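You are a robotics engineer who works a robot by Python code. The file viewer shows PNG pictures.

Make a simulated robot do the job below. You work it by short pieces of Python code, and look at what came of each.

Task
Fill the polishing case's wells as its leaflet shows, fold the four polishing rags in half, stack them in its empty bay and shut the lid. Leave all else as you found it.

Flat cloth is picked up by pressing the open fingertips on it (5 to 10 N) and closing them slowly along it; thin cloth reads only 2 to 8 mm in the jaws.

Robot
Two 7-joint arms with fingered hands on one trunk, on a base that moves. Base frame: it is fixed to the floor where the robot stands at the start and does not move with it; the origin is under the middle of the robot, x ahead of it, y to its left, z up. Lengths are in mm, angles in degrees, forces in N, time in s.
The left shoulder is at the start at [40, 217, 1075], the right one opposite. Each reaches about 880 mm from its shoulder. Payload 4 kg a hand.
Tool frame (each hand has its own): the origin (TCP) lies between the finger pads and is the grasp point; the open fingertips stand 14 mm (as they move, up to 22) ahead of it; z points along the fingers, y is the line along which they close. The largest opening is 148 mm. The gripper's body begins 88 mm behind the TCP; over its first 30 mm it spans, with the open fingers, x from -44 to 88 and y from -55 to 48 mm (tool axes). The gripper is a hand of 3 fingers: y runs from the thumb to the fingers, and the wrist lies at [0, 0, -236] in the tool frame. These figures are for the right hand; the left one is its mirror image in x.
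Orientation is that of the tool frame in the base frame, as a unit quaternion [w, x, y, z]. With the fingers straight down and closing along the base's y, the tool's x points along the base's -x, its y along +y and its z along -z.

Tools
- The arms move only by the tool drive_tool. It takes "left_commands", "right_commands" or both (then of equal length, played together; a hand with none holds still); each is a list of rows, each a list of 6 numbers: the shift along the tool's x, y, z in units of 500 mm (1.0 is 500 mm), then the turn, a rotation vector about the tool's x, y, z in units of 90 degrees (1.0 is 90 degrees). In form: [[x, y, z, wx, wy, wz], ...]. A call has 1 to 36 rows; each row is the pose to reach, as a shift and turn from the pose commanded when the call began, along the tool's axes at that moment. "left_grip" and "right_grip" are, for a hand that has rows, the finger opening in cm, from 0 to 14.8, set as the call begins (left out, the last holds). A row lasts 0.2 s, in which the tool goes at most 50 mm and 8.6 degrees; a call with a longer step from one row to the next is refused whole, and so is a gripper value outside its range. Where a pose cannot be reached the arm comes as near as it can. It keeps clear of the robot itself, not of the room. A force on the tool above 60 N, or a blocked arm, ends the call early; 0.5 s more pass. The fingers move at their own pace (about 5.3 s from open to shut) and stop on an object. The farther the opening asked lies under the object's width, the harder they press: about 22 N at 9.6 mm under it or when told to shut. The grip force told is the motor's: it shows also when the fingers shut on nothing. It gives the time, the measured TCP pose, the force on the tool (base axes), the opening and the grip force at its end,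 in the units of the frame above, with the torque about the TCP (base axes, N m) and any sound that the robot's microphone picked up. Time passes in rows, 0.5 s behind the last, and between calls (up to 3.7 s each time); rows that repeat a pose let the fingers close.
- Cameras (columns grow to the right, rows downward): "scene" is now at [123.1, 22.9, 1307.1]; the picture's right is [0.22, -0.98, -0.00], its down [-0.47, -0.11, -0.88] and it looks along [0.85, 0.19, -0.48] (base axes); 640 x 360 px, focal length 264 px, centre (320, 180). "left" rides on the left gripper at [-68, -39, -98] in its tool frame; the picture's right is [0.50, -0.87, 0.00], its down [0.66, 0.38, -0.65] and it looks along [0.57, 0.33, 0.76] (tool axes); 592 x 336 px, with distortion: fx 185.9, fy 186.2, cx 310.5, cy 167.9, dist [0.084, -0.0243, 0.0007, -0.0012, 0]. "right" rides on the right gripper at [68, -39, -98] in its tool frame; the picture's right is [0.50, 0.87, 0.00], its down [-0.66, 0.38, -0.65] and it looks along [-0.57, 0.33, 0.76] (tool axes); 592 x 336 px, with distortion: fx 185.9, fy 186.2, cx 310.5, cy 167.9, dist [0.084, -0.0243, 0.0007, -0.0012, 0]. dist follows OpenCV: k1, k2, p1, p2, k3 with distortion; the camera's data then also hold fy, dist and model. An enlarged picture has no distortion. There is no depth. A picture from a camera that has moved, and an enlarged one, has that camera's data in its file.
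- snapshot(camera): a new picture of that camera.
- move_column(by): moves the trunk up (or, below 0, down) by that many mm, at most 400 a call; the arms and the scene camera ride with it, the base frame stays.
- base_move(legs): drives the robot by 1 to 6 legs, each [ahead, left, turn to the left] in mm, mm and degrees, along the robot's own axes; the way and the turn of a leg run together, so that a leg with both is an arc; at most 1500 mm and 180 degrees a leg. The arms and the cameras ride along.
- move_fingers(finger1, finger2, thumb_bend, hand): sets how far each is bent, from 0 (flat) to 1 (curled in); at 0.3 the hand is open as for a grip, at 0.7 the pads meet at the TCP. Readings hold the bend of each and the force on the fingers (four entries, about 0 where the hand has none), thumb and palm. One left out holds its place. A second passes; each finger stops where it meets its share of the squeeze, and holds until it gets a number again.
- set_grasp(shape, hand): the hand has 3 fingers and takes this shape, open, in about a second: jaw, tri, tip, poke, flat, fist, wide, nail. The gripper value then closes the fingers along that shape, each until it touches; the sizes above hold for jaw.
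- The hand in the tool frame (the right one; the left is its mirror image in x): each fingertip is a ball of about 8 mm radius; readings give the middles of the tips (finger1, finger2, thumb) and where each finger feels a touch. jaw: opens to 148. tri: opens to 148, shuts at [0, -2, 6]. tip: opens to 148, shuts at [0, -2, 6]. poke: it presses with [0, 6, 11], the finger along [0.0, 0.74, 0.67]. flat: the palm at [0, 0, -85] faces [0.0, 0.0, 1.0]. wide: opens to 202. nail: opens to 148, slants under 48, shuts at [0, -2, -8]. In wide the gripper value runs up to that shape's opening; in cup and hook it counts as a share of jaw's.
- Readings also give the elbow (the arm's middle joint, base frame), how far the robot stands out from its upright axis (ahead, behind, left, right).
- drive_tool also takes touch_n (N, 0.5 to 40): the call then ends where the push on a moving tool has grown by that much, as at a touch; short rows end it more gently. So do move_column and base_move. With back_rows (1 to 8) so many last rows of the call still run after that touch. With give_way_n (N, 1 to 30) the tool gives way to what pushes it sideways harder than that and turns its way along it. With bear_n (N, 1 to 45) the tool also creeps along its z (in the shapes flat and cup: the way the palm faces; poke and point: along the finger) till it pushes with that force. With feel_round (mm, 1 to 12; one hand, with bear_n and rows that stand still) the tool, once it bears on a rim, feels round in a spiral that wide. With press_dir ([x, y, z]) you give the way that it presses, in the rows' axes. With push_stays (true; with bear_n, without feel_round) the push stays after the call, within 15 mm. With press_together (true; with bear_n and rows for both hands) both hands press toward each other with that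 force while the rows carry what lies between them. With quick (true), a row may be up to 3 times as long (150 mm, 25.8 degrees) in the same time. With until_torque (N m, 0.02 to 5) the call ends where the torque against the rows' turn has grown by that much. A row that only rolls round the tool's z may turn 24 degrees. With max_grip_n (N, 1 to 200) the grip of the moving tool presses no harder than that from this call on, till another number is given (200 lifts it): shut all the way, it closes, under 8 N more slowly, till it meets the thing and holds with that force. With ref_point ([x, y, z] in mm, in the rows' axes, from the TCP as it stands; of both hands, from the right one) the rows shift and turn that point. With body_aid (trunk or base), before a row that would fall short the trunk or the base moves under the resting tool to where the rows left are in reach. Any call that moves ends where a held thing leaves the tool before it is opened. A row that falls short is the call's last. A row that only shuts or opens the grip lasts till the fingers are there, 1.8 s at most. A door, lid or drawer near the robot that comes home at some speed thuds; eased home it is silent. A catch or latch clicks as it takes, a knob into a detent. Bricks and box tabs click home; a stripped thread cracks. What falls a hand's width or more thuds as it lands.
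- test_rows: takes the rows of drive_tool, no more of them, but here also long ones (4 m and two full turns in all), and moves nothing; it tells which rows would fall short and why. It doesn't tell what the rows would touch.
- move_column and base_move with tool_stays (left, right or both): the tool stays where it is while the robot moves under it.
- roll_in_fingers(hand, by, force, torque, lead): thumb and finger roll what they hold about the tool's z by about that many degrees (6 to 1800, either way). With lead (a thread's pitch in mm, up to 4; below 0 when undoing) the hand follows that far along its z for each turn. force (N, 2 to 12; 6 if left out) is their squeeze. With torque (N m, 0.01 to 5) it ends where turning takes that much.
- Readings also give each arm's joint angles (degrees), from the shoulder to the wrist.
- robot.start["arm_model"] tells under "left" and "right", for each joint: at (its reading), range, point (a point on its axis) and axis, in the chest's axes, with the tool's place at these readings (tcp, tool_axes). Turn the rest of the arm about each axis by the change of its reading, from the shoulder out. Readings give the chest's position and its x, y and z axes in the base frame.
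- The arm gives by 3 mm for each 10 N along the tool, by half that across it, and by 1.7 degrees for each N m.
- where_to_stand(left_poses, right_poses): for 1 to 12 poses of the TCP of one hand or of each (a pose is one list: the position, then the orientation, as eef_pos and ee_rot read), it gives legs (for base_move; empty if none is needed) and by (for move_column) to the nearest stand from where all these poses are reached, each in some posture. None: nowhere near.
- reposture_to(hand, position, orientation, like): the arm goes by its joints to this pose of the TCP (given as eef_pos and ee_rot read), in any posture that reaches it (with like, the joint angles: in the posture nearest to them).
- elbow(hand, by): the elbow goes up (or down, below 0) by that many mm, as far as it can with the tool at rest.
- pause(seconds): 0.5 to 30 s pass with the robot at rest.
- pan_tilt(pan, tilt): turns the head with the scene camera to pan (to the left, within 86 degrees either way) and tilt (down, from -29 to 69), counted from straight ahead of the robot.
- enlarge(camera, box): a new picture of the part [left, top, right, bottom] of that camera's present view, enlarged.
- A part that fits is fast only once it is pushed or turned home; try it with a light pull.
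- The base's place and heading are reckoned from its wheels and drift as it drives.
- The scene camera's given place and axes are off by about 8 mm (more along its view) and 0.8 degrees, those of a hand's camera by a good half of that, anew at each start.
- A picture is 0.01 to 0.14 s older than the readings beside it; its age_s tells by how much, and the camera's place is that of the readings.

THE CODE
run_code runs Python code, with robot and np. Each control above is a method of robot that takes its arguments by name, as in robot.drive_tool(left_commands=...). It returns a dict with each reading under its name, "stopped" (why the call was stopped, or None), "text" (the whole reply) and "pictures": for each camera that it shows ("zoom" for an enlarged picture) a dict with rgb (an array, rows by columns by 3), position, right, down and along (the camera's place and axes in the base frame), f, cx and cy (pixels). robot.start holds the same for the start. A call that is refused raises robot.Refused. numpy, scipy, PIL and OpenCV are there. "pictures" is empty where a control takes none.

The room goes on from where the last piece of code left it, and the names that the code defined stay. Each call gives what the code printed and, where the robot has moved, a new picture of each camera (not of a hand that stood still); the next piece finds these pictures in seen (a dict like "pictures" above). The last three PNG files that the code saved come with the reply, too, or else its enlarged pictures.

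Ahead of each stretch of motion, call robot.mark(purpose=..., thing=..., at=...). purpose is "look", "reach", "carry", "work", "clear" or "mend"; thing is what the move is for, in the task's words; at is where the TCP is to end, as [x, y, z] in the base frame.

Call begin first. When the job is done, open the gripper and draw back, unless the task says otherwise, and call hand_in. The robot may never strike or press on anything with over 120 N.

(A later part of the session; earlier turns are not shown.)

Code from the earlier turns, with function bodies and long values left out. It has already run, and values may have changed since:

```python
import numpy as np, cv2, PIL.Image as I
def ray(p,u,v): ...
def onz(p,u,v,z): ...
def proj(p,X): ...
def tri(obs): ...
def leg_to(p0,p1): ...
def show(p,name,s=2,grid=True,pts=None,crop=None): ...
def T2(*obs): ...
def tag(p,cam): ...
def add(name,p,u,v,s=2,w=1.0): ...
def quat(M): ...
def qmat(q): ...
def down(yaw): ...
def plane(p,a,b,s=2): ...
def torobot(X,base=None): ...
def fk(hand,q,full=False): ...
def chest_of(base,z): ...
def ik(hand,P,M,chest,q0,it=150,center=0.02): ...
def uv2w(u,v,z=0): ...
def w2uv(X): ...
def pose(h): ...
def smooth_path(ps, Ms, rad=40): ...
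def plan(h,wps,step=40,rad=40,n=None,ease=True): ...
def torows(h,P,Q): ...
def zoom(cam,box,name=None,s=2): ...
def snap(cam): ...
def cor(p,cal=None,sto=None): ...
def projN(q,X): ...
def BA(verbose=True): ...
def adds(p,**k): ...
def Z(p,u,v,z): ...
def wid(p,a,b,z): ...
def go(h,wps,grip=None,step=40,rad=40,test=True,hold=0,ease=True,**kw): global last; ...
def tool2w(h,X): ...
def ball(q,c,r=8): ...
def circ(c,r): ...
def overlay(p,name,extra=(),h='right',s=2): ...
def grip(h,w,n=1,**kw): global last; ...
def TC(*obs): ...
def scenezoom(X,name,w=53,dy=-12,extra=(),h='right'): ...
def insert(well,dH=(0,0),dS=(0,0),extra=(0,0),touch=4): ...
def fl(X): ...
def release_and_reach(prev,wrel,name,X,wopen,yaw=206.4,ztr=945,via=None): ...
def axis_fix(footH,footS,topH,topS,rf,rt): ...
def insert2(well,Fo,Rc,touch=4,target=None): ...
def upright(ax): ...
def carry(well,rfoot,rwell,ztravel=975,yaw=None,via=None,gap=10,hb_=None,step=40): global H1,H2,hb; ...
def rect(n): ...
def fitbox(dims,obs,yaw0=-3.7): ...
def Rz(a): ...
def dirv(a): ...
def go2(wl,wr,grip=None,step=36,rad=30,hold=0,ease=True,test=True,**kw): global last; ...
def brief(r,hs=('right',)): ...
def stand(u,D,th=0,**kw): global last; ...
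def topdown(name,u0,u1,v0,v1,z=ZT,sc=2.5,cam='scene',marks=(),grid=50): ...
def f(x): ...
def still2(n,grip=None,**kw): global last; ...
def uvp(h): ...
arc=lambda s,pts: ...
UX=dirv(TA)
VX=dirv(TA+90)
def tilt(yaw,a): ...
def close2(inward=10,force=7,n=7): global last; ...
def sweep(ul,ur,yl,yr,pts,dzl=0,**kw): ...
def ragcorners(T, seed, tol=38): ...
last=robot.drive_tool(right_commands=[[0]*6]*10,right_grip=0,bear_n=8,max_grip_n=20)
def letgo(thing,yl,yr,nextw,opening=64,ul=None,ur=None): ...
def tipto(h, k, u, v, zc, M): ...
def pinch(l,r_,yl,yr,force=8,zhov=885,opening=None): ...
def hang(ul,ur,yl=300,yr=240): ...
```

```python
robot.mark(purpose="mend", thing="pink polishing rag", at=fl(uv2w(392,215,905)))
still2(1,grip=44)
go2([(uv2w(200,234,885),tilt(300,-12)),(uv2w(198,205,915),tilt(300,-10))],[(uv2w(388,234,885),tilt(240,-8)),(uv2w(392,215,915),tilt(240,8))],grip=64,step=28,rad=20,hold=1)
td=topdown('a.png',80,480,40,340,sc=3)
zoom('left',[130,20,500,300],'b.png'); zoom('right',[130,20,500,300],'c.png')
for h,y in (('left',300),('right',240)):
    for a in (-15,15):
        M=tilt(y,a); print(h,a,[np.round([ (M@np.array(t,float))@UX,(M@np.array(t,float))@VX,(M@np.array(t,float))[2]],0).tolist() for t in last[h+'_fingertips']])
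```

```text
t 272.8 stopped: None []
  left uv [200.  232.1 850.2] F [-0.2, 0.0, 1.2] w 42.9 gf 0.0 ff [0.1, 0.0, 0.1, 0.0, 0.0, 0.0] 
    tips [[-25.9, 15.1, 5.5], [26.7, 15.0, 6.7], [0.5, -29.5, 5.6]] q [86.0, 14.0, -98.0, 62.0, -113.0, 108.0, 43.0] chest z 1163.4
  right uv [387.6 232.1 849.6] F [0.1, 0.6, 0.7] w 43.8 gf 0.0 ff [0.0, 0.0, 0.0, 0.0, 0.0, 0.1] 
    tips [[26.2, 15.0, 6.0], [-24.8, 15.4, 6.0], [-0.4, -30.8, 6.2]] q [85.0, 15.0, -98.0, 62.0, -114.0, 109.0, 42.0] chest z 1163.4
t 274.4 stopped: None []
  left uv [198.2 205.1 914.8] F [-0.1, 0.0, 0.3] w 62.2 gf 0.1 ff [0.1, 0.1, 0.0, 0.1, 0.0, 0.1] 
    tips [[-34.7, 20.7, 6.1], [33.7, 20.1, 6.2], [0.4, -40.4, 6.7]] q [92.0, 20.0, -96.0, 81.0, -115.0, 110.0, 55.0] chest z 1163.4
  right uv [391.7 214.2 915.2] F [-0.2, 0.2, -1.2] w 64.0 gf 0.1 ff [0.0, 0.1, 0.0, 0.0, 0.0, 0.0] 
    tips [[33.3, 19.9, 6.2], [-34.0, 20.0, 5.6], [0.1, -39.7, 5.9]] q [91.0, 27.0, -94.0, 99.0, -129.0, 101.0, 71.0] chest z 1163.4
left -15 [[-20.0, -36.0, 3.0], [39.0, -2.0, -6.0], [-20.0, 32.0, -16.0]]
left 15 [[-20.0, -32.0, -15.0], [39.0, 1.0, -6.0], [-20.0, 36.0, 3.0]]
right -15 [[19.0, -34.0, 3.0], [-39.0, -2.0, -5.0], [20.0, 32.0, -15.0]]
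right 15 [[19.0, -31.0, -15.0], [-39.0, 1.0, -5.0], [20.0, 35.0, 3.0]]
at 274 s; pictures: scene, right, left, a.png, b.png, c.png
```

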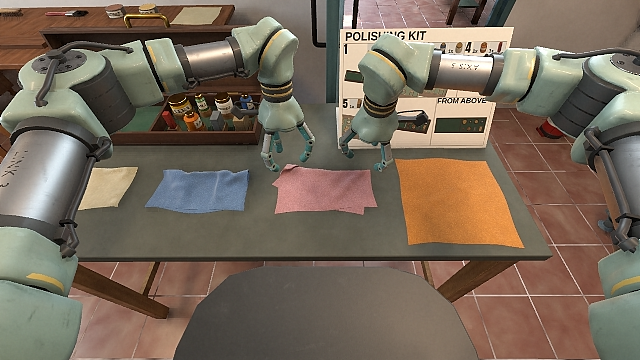

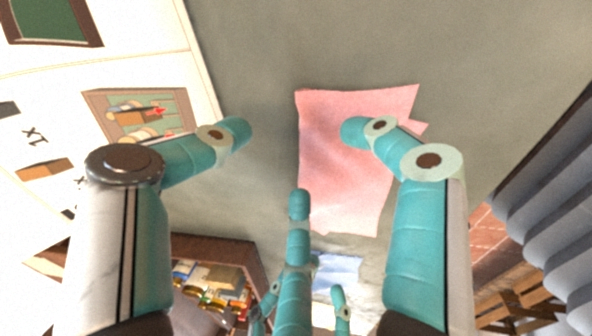

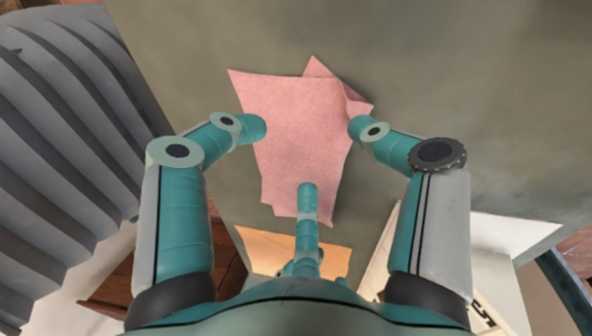

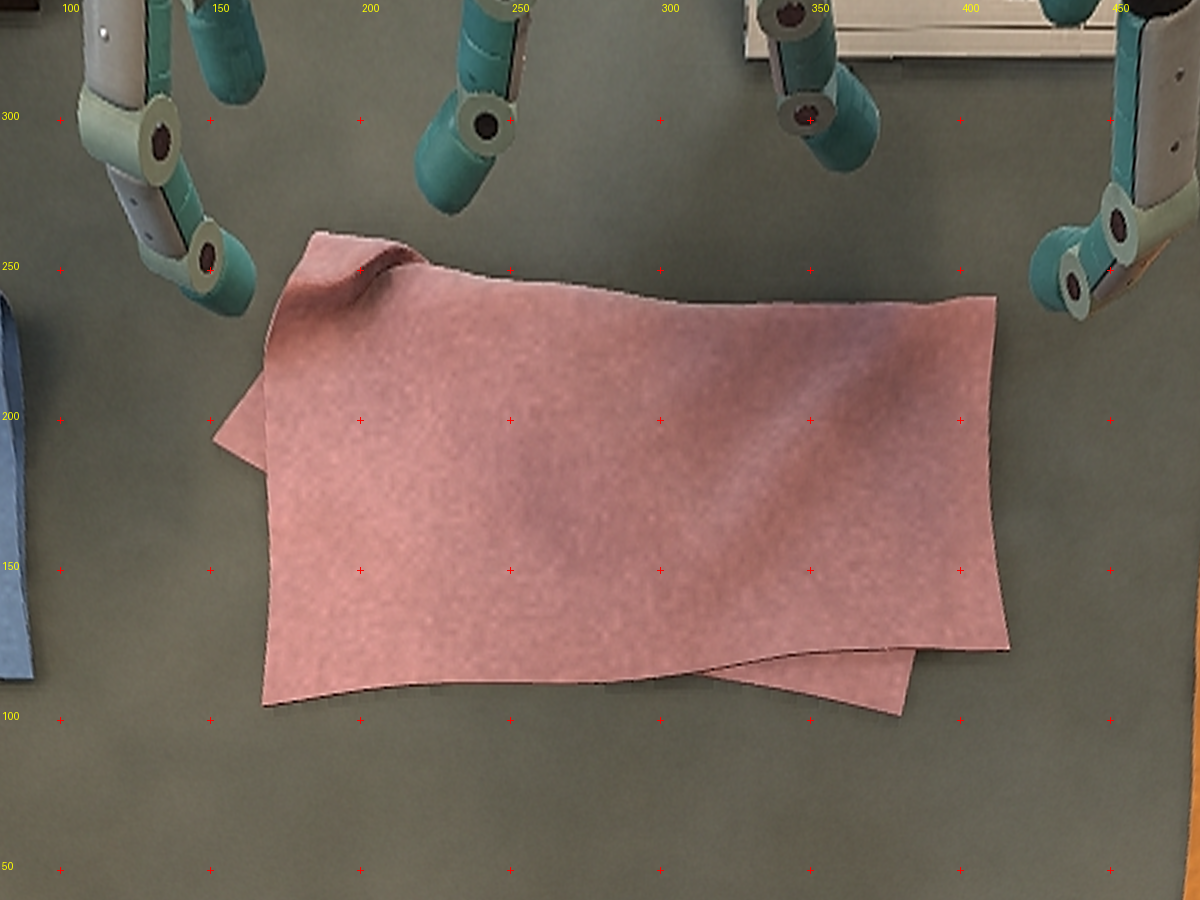

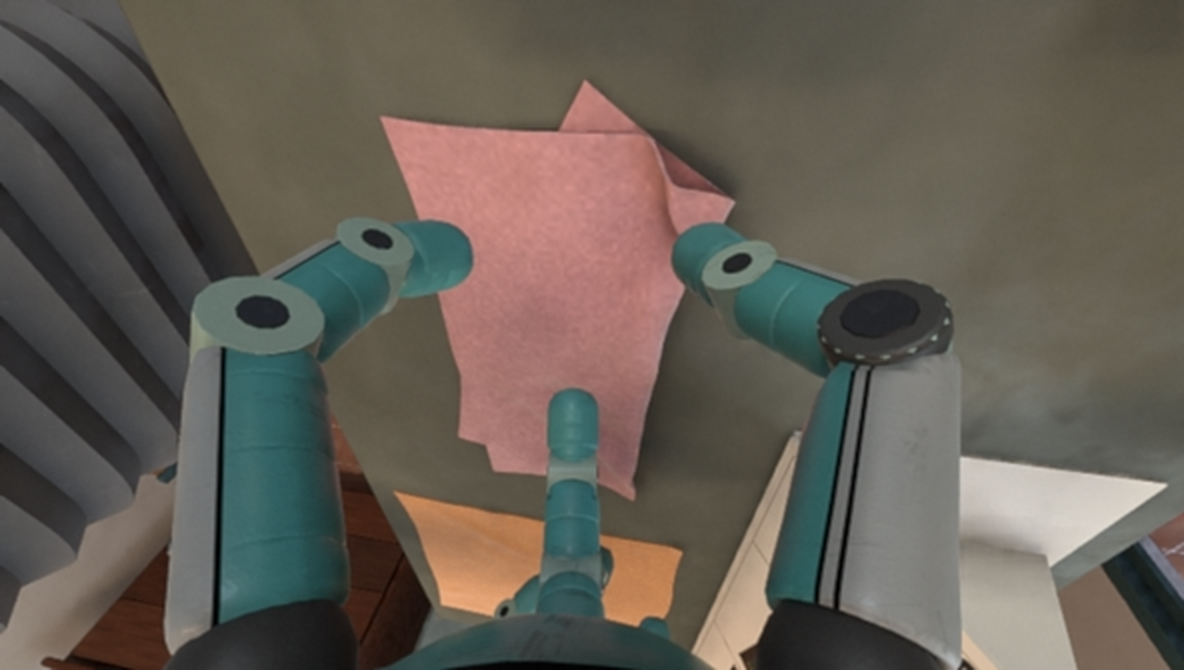

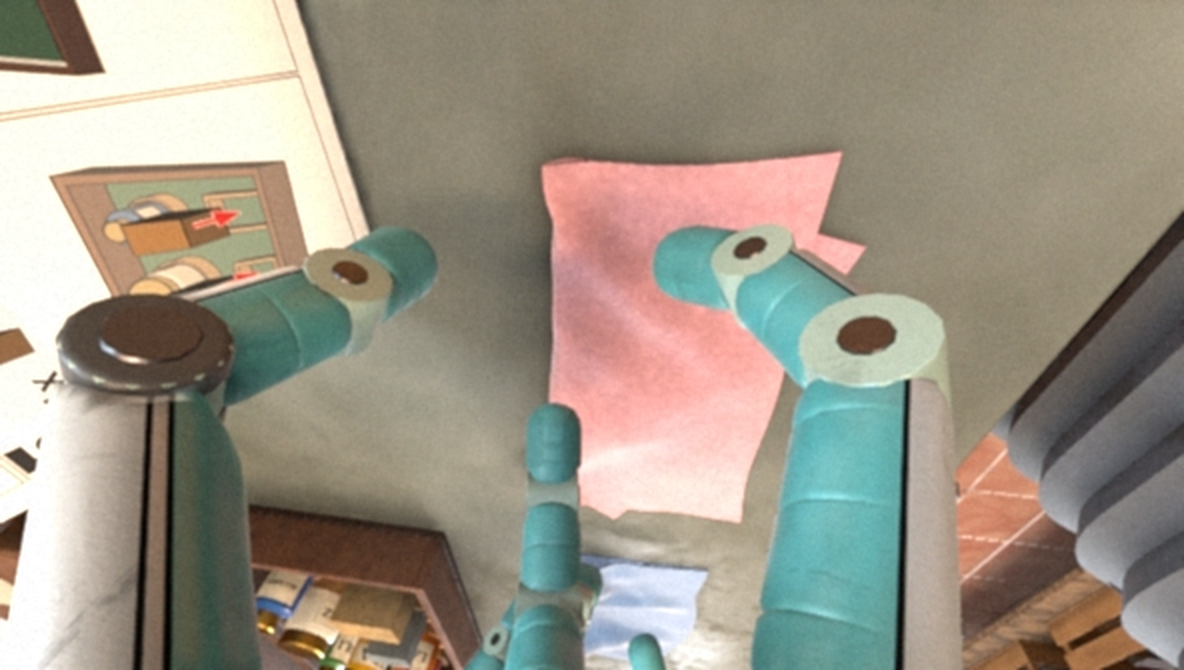

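```python
q=cor(snap('scene')); c=proj(q,uv2w(190,215,825))
ps=zoom('scene',[c[0]-36,c[1]-22,c[0]+36,c[1]+18.5],'a.png')
pl=zoom('left',[280,45,400,135],'b.png')
print(ps['rgb'].shape,pl['rgb'].shape)
```

```text
(360, 640, 3) (335, 592, 3)
at 274 s; pictures: a.png, b.png
```

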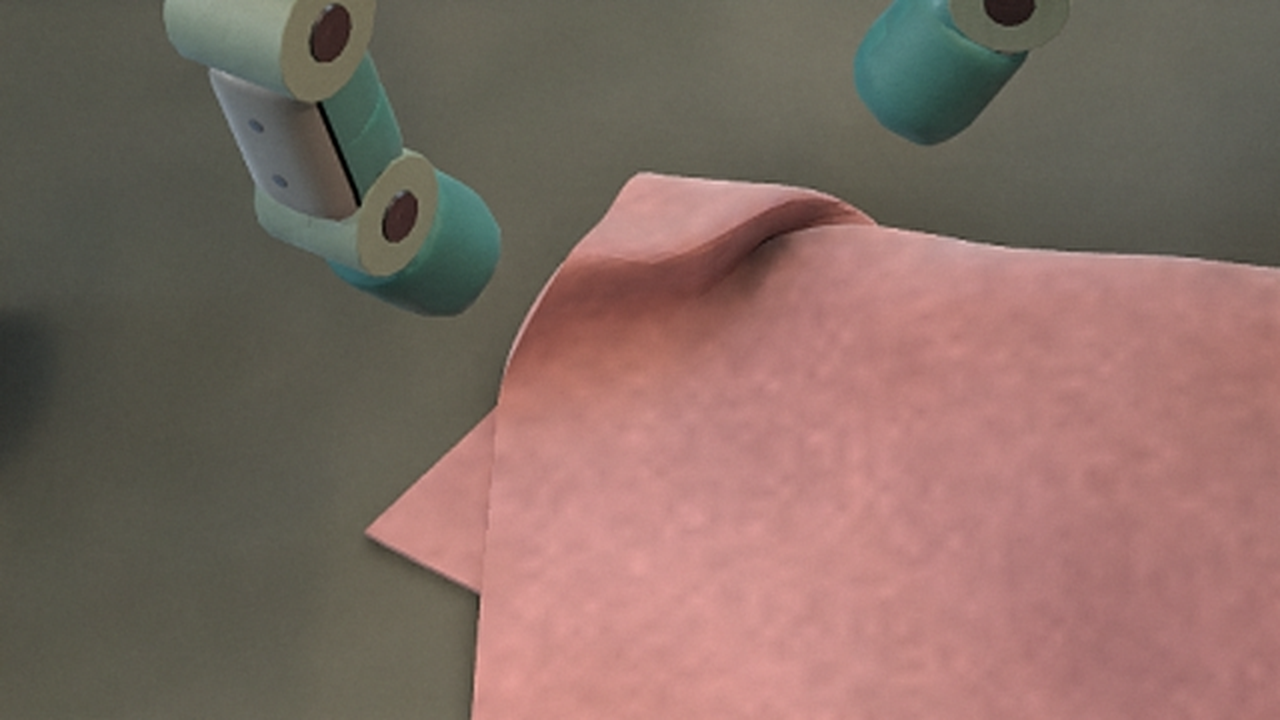

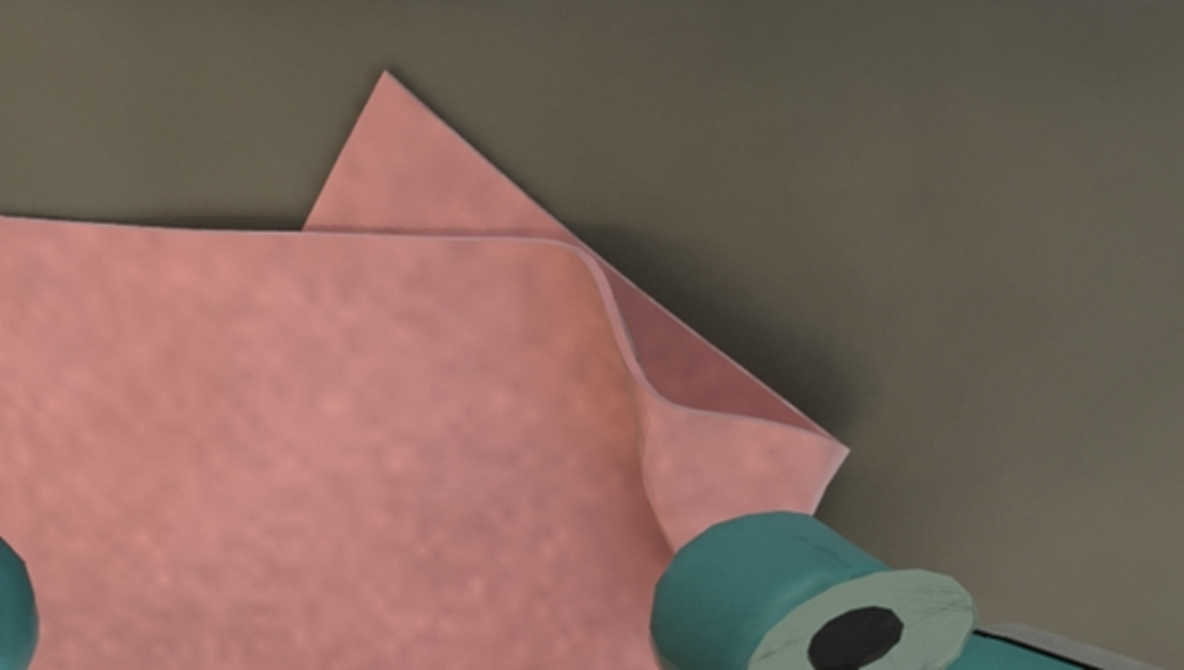

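```python
def T2(a,b):
    r=TC(a,b); X=r[0] if isinstance(r,tuple) else r
    return np.round(w2uv(X),1),(r[1:] if isinstance(r,tuple) else None)
print('corner',T2((ps,366,534),(pl,385,70)))
print('crease',T2((ps,642,173),(pl,848,450)))
# match the edge curves
es=np.array([(480,595),(490,490),(497,410),(505,375),(520,330),(545,290),(570,257),(600,222),(625,185),(642,173)],float)
import scipy.interpolate as si
tt=np.linspace(0,9,120); ES=np.c_[np.interp(tt,range(10),es[:,0]),np.interp(tt,range(10),es[:,1])]
for b in [(302,231),(450,237),(540,239),(585,250),(608,290),(630,350),(655,393),(690,409),(770,420),(830,438)]:
    best=[]
    for a in ES:
        r=TC((ps,*a),(pl,*b)); X=r[0] if isinstance(r,tuple) else r
        e=np.linalg.norm(proj(cor(ps),X)*2-a)+np.linalg.norm(proj(cor(pl),X)*2-np.array(b)); best.append((e,np.round(w2uv(X),1).tolist()))
    print(b,min(best))
```

```text
corner (array([152.2, 191.9, 821.3]), ([0.9, 0.9],))
crease (array([189.3, 252.4, 832.9]), ([1.5, 1.5],))
(302, 231) (np.float64(0.6372714030061368), [170.2, 182.6, 826.1])
(450, 237) (np.float64(0.7644878741490853), [169.8, 201.6, 827.0])
(540, 239) (np.float64(0.7732177876445924), [169.6, 212.6, 826.5])
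(585, 250) (np.float64(0.7659923010700747), [170.4, 218.2, 827.0])
(608, 290) (np.float64(0.7734994249409561), [173.2, 221.6, 832.9])
(630, 350) (np.float64(0.6303632890150137), [177.9, 225.0, 838.9])
(655, 393) (np.float64(1.2036410721436928), [181.7, 228.5, 842.1])
(690, 409) (np.float64(0.46949466035947196), [183.6, 232.9, 841.3])
(770, 420) (np.float64(0.6681848595473688), [185.9, 242.8, 837.2])
(830, 438) (np.float64(3.642292890265804), [188.7, 250.6, 833.7])
at 274 s; pictures: none, as the robot has not moved
```

```python
ML=tilt(285,-20); MR=tilt(240,15)
robot.mark(purpose="mend", thing="pink polishing rag", at=fl(tipto('right',0,369,144,831,MR)[0]))
go2([tipto('left',2,189,200,862,ML),tipto('left',2,189,200,831,ML)],[tipto('right',0,393,163,862,MR),tipto('right',0,393,163,831,MR)],step=24,rad=15)
```

```text
t 275.9 stopped: None []
  left uv [199.3 164.8 851.1] F [0.4, -0.1, 1.9] w 62.2 gf 0.1 ff [0.0, 0.1, 0.1, 0.0, 0.0, 0.1] 
    tips [[-34.7, 20.7, 6.1], [33.7, 20.1, 6.2], [0.4, -40.4, 6.7]] q [86.0, 19.0, -99.0, 78.0, -110.0, 109.0, 38.0] chest z 1163.5
  right uv [374.6 193.9 846. ] F [-0.5, -0.9, 0.7] w 64.0 gf 0.1 ff [0.0, 0.0, 0.1, 0.0, 0.1, 0.0] 
    tips [[33.3, 19.9, 6.2], [-34.0, 20.0, 5.6], [0.1, -39.7, 5.9]] q [83.0, 27.0, -98.0, 108.0, -144.0, 96.0, 85.0] chest z 1163.5
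at 276 s; pictures: scene, right, left
```

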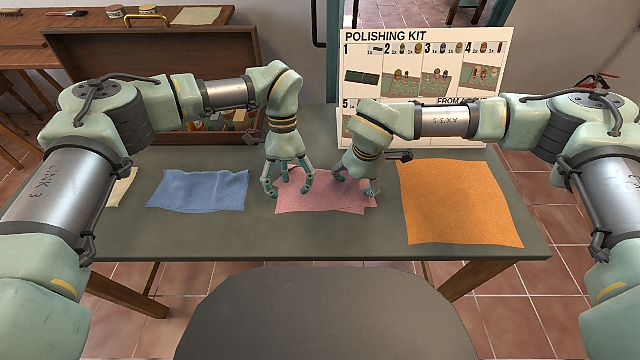

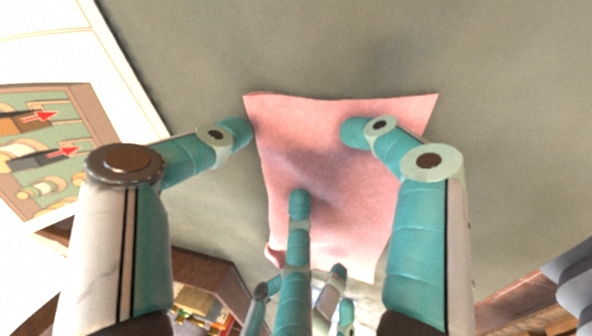

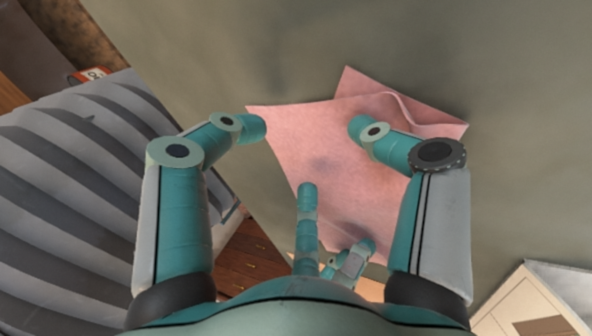

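```python
go2([tipto('left',2,190,203,829.5,ML),tipto('left',2,204,246,829.5,ML)],[tipto('right',0,392,162,830,MR),tipto('right',0,377,150,830,MR)],step=7,rad=2,ease=False)
td=topdown('a.png',80,480,40,340,sc=3)
zoom('left',[200,20,500,200],'b.png')
```

```text
t 278.2 stopped: None []
  left uv [213.9 211.9 849.5] F [-0.1, -1.4, 2.7] w 64.3 gf 0.1 ff [0.0, 0.0, 0.0, 0.0, 0.0, 0.1] 
    tips [[-34.7, 20.7, 6.1], [33.7, 20.1, 6.2], [0.4, -40.4, 6.7]] q [86.0, 11.0, -101.0, 60.0, -108.0, 110.0, 26.0] chest z 1163.4
  right uv [358.7 181.7 845.4] F [1.1, 0.6, 3.5] w 63.7 gf 0.0 ff [0.0, 0.0, 0.0, 0.1, 0.1, 0.1] 
    tips [[33.3, 19.9, 6.2], [-34.0, 20.0, 5.6], [0.1, -39.7, 5.9]] q [83.0, 24.0, -98.0, 109.0, -145.0, 98.0, 88.0] chest z 1163.4
at 278 s; pictures: scene, right, left, a.png, b.png
```

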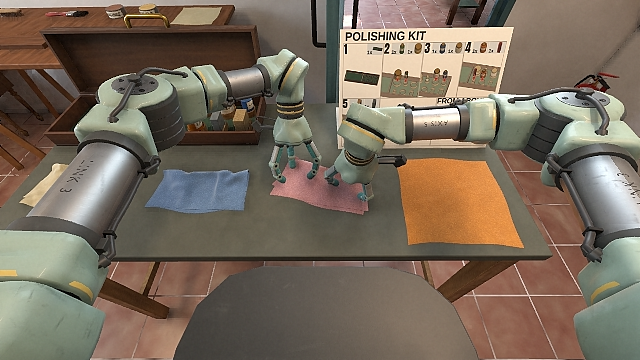

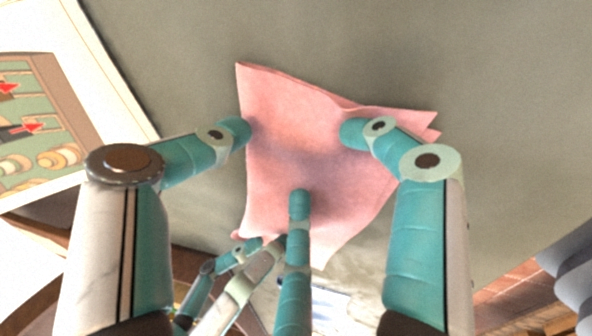

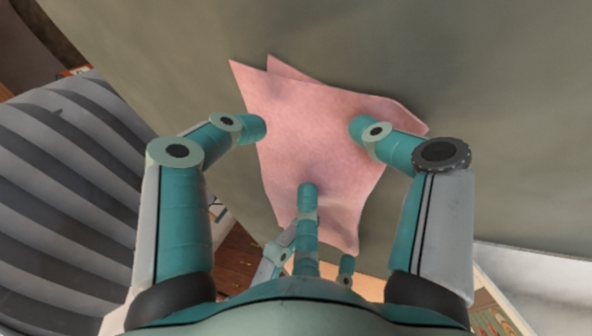

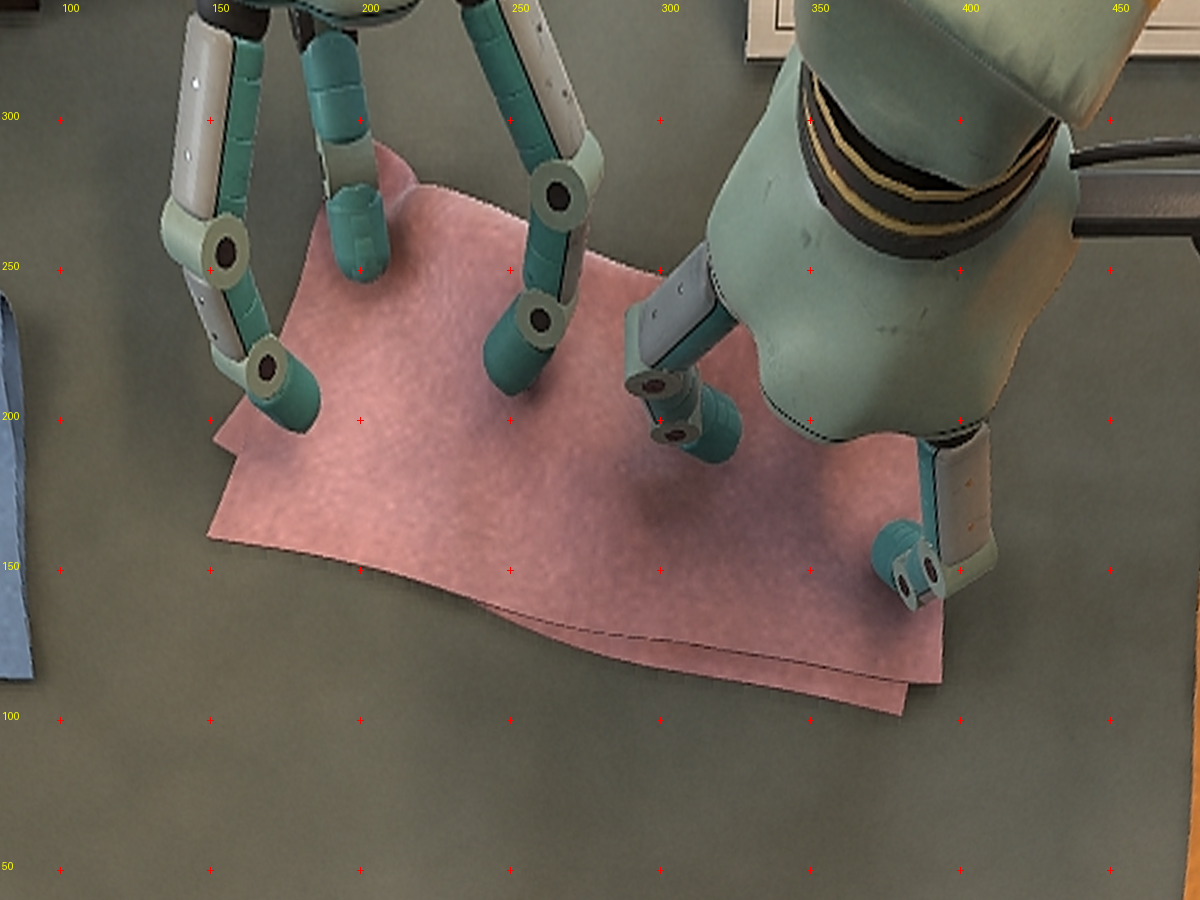

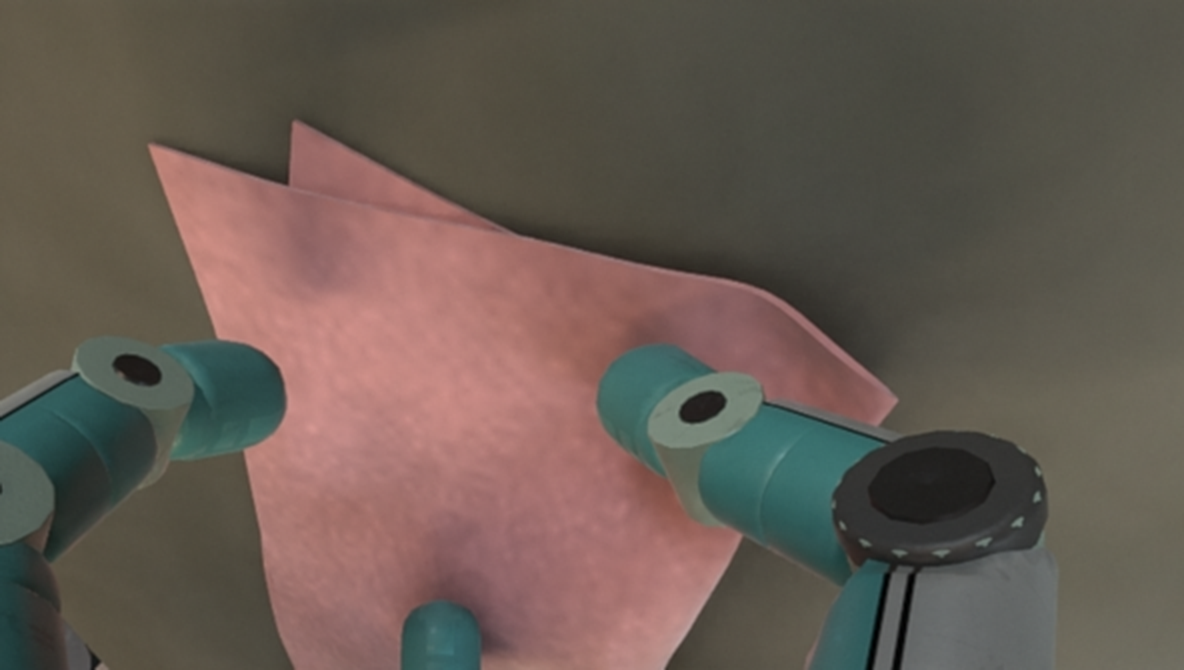

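```python
go2([tipto('left',2,212,269,829.5,ML)],[tipto('right',0,368,141,830,MR)],step=7,rad=2,ease=False)
robot.mark(purpose="clear", thing="pink polishing rag", at=fl(uv2w(400,170,930)))
l,r_=uvp('left'),uvp('right')
go2([uv2w(l[0],l[1],880),(uv2w(200,190,940),tilt(300,0))],[uv2w(r_[0],r_[1],880),(uv2w(420,175,940),tilt(240,0))],step=28,rad=20)
td=topdown('a.png',80,480,40,340,sc=3)
td=topdown('b.png',430,800,-20,330,sc=3)
```

```text
t 279.5 stopped: None []
  left uv [221.9 234.5 849.9] F [0.2, -1.5, 2.9] w 63.8 gf 0.1 ff [0.0, 0.0, 0.0, 0.0, 0.1, 0.0] 
    tips [[-34.7, 20.7, 6.1], [33.7, 20.1, 6.2], [0.4, -40.4, 6.7]] q [86.0, 6.0, -103.0, 49.0, -108.0, 112.0, 20.0] chest z 1163.4
  right uv [349.5 173.1 845.4] F [0.7, 0.5, 3.1] w 64.8 gf 0.0 ff [0.0, 0.1, 0.1, 0.1, 0.0, 0.0] 
    tips [[35.5, 20.1, 6.0], [-34.0, 20.0, 5.6], [0.1, -39.7, 5.9]] q [83.0, 24.0, -98.0, 110.0, -145.0, 98.0, 90.0] chest z 1163.4
t 281.3 stopped: None []
  left uv [199.9 190.3 938.8] F [-0.1, 0.0, 0.1] w 63.0 gf 0.2 ff [0.1, 0.1, 0.0, 0.1, 0.0, 0.0] 
    tips [[-34.7, 20.7, 6.1], [33.7, 20.1, 6.2], [0.4, -40.4, 6.7]] q [93.0, 25.0, -92.0, 96.0, -122.0, 107.0, 67.0] chest z 1166.2
  right uv [419.2 173.7 938.3] F [-0.2, 0.1, -0.2] w 64.2 gf 0.0 ff [0.0, 0.1, 0.1, 0.0, 0.0, 0.1] 
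    tips [[33.8, 20.1, 5.8], [-34.0, 20.0, 5.6], [0.1, -39.7, 5.9]] q [93.0, 32.0, -93.0, 103.0, -122.0, 106.0, 67.0] chest z 1166.2
at 281 s; pictures: scene, right, left, a.png, b.png
```

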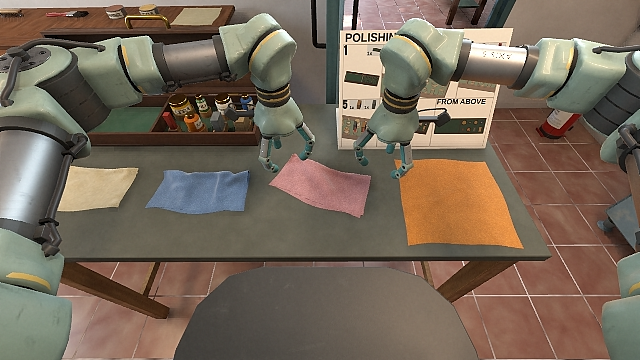

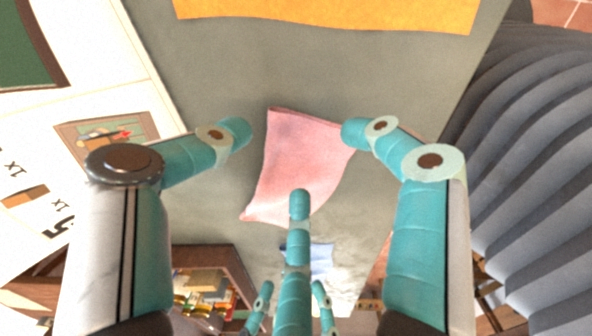

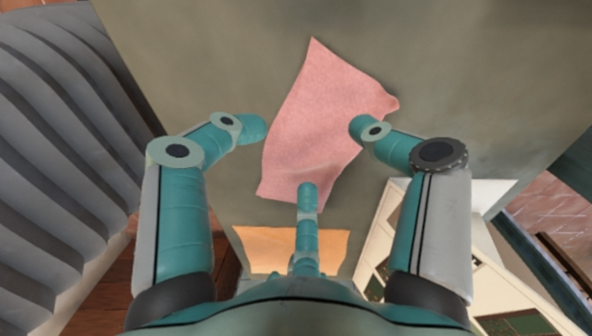

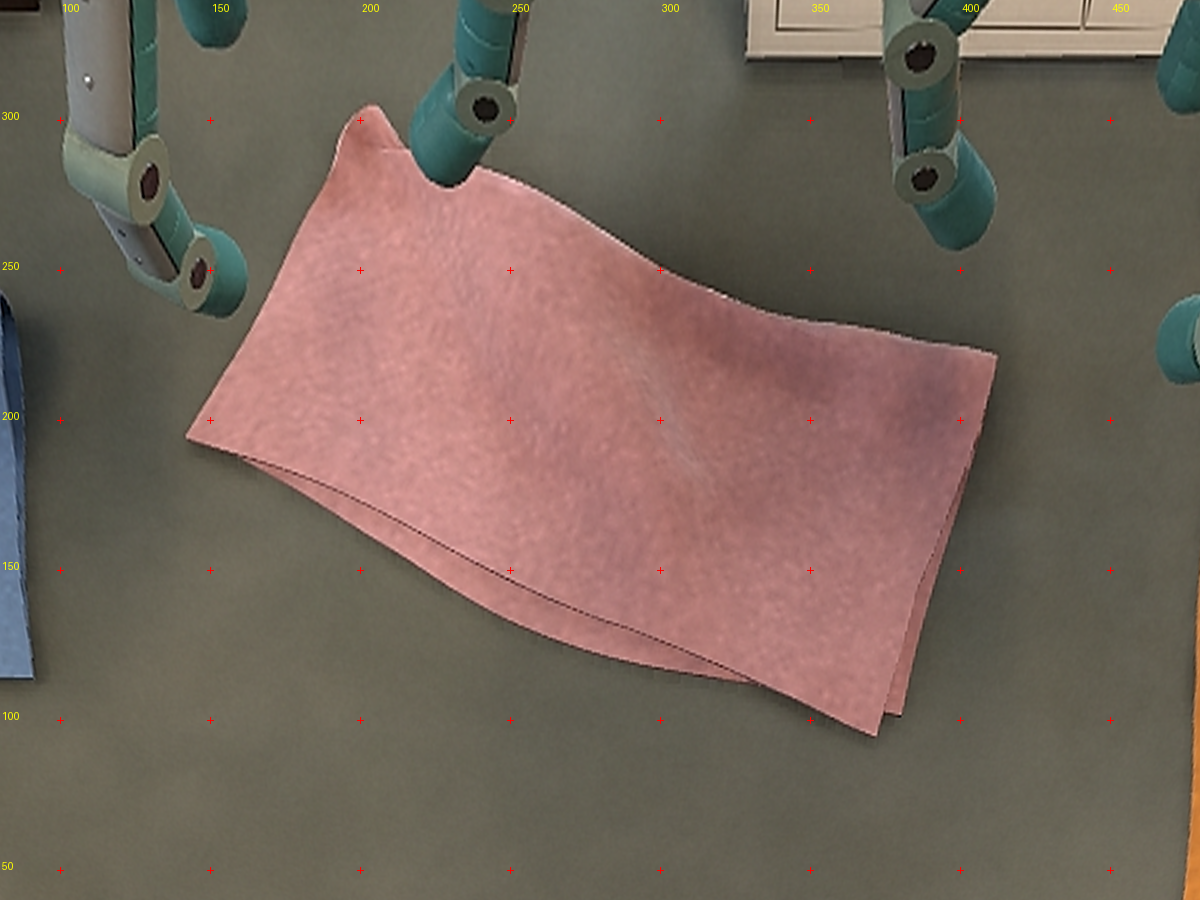

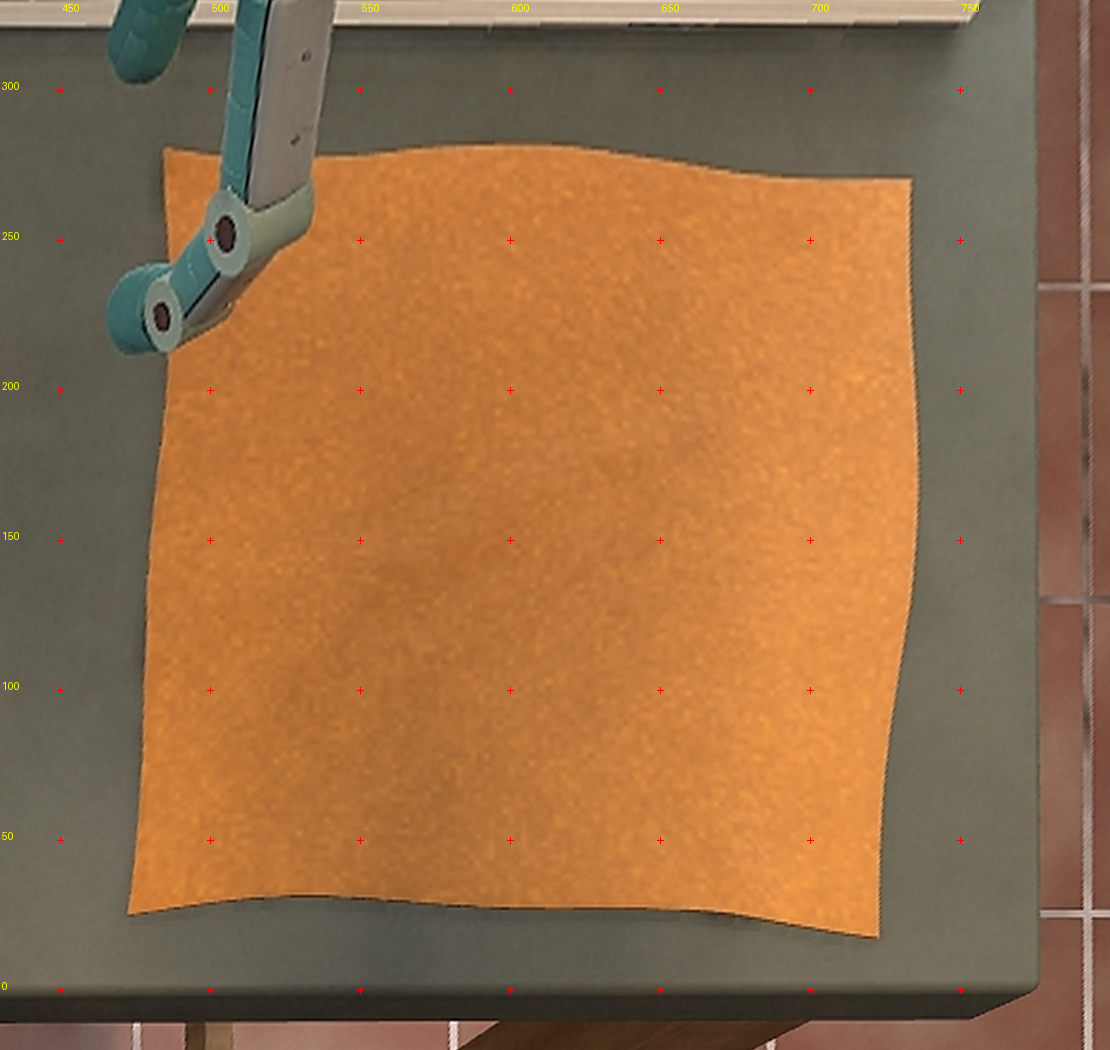

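```python
p=snap('scene'); q=cor(p)
for px in [(600,215),(612,240),(640,245),(555,135),(640,360),(500,360)]:
    print(px,np.round(w2uv(onz(q,px[0],px[1],0))))
zoom('scene',[440,120,640,360],'a.png')
print(last['stands out'], np.round(w2uv(last['right_elbow'])), np.round(w2uv(last['left_elbow'])))
```

```text
(600, 215) [1909.  571.    0.]
(612, 240) [1874.  413.    0.]
(640, 245) [2005.  384.    0.]
(555, 135) [2009. 1252.    0.]
(640, 360) [1630. -134.    0.]
(500, 360) [1038. -137.    0.]
[580.0, 280.0, 400.0, 450.0] [ 673.   48. 1184.] [ -54.   66. 1183.]
at 281 s; pictures: a.png
```

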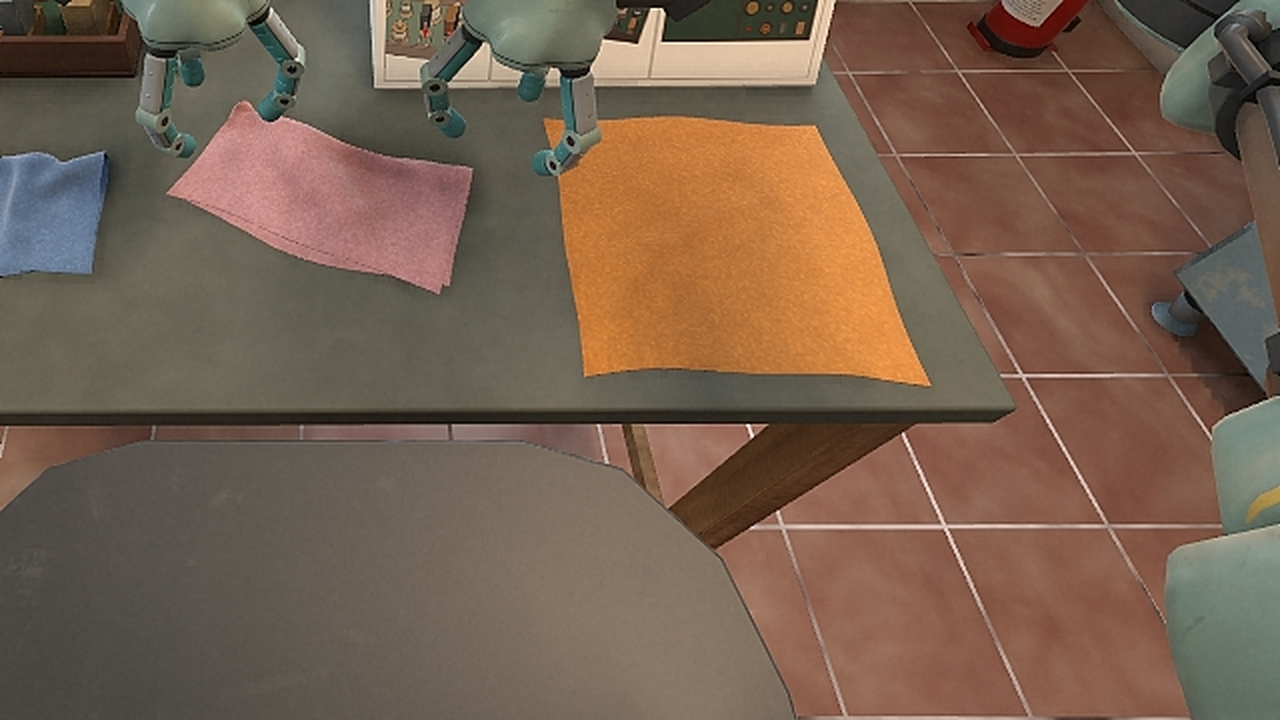

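```python
robot.mark(purpose="reach", thing="orange polishing rag", at=fl(uv2w(708,145,836)))
stand(602,320)
td=topdown('b.png',430,800,-20,330,sc=3)
```

```text
base None [ 604.4 -312.9] heading off 0.2
at 284 s; pictures: scene, right, left, b.png
```

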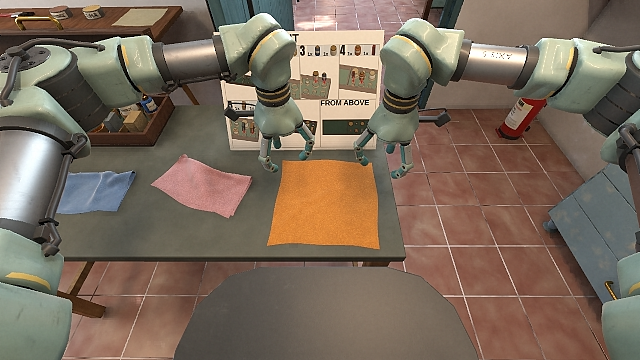

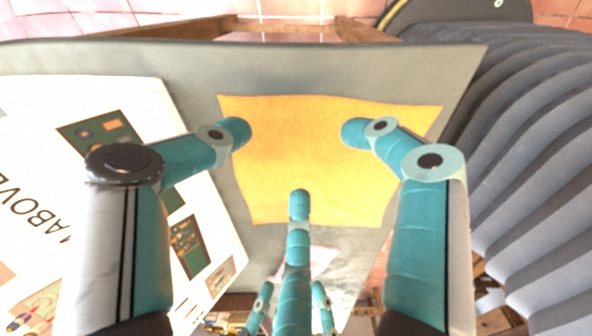

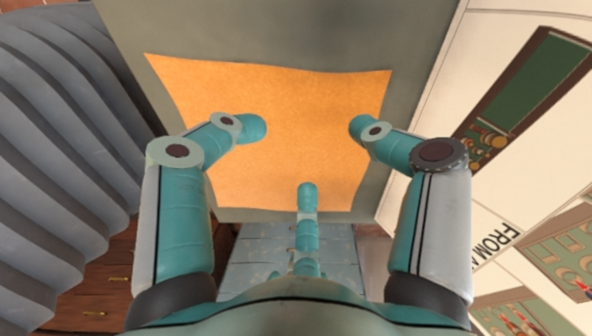

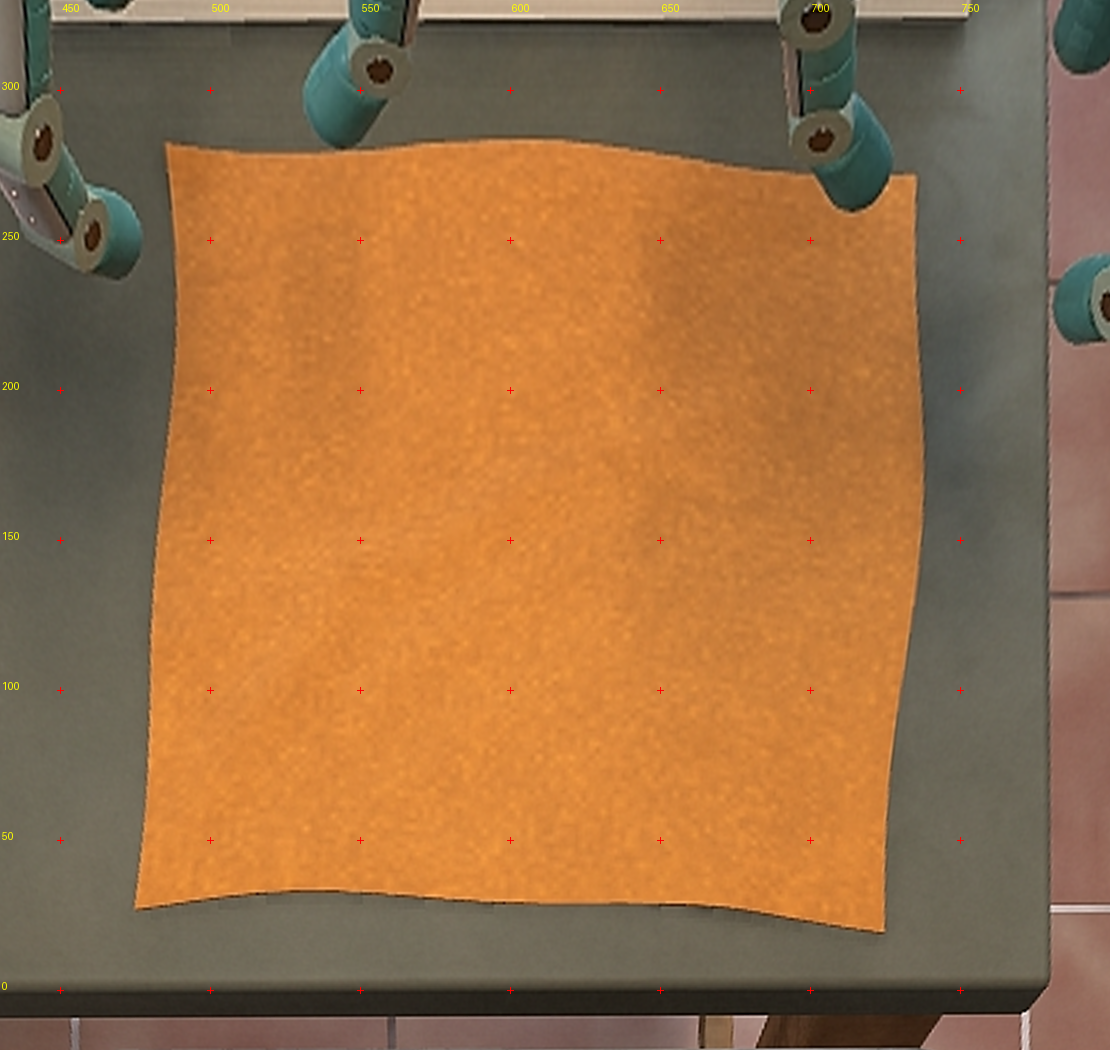

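```python
pinch((511,153),(708,147),297,237,zhov=880)
still2(10,grip=0,bear_n=8,max_grip_n=20)
td=topdown('a.png',430,800,-20,330,sc=3)
zoom('left',[130,20,500,300],'b.png'); zoom('right',[130,20,500,300],'c.png')
```

```text
t 285.7 stopped: None []
  left uv [509.7 153.1 839.6] F [-0.5, -0.6, 0.6] w 63.0 gf 0.0 ff [0.0, 0.0, 0.0, 0.1, 0.0, 0.0] 
    tips [[-34.7, 20.7, 6.1], [33.7, 20.1, 6.2], [0.4, -40.4, 6.7]] q [82.0, 27.0, -96.0, 104.0, -130.0, 99.0, 74.0] chest z 1166.2
  right uv [707.1 146.7 839.8] F [0.1, 0.1, 0.4] w 64.3 gf 0.0 ff [0.0, 0.0, 0.0, 0.0, 0.0, 0.0] 
    tips [[33.8, 20.1, 5.8], [-34.0, 20.0, 5.6], [0.1, -39.7, 5.9]] q [82.0, 29.0, -95.0, 106.0, -131.0, 100.0, 81.0] chest z 1166.2
t 287.4 stopped: None []
  left uv [510.2 152.7 835.5] F [-0.9, -0.8, 8.1] w 64.6 gf 0.0 ff [0.0, 0.0, 0.0, 0.1, 0.0, 0.0] 
    tips [[-34.7, 20.7, 6.1], [33.7, 20.1, 6.2], [-0.1, -40.0, 5.9]] q [82.0, 27.0, -96.0, 103.0, -130.0, 99.0, 74.0] chest z 1166.2
  right uv [706.9 147.1 836.4] F [0.2, 0.2, 8.8] w 63.0 gf 0.1 ff [0.0, 0.0, 0.1, 0.1, 0.1, 0.1] 
    tips [[35.1, 19.9, 6.6], [-34.0, 19.9, 5.6], [0.1, -39.7, 5.9]] q [81.0, 29.0, -95.0, 106.0, -131.0, 100.0, 80.0] chest z 1166.2
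t 289.4 stopped: stopped in row 1 (left hand): the held thing left the tool; the commanded pose is now the measured one []
  left uv [510.  153.  834.7] F [-0.9, 0.3, 6.3] w 13.3 gf 0.1 ff [0.0, 0.0, 0.1, 0.0, 0.1, 0.1] 
    tips [[-13.9, 8.5, 4.9], [12.1, 7.3, 5.3], [-0.6, -12.7, 5.0]] q [82.0, 27.0, -96.0, 104.0, -130.0, 99.0, 74.0] chest z 1166.2
  right uv [706.5 147.  836.9] F [-0.5, 0.5, 1.6] w 32.2 gf 0.0 ff [0.0, 0.1, 0.0, 0.0, 0.0, 0.0] 
    tips [[35.1, 19.9, 6.6], [-32.2, 18.8, 5.5], [0.6, -12.2, 6.3]] q [81.0, 29.0, -95.0, 106.0, -131.0, 100.0, 80.0] chest z 1166.2
at 291 s; pictures: scene, right, left, a.png, b.png, c.png
```

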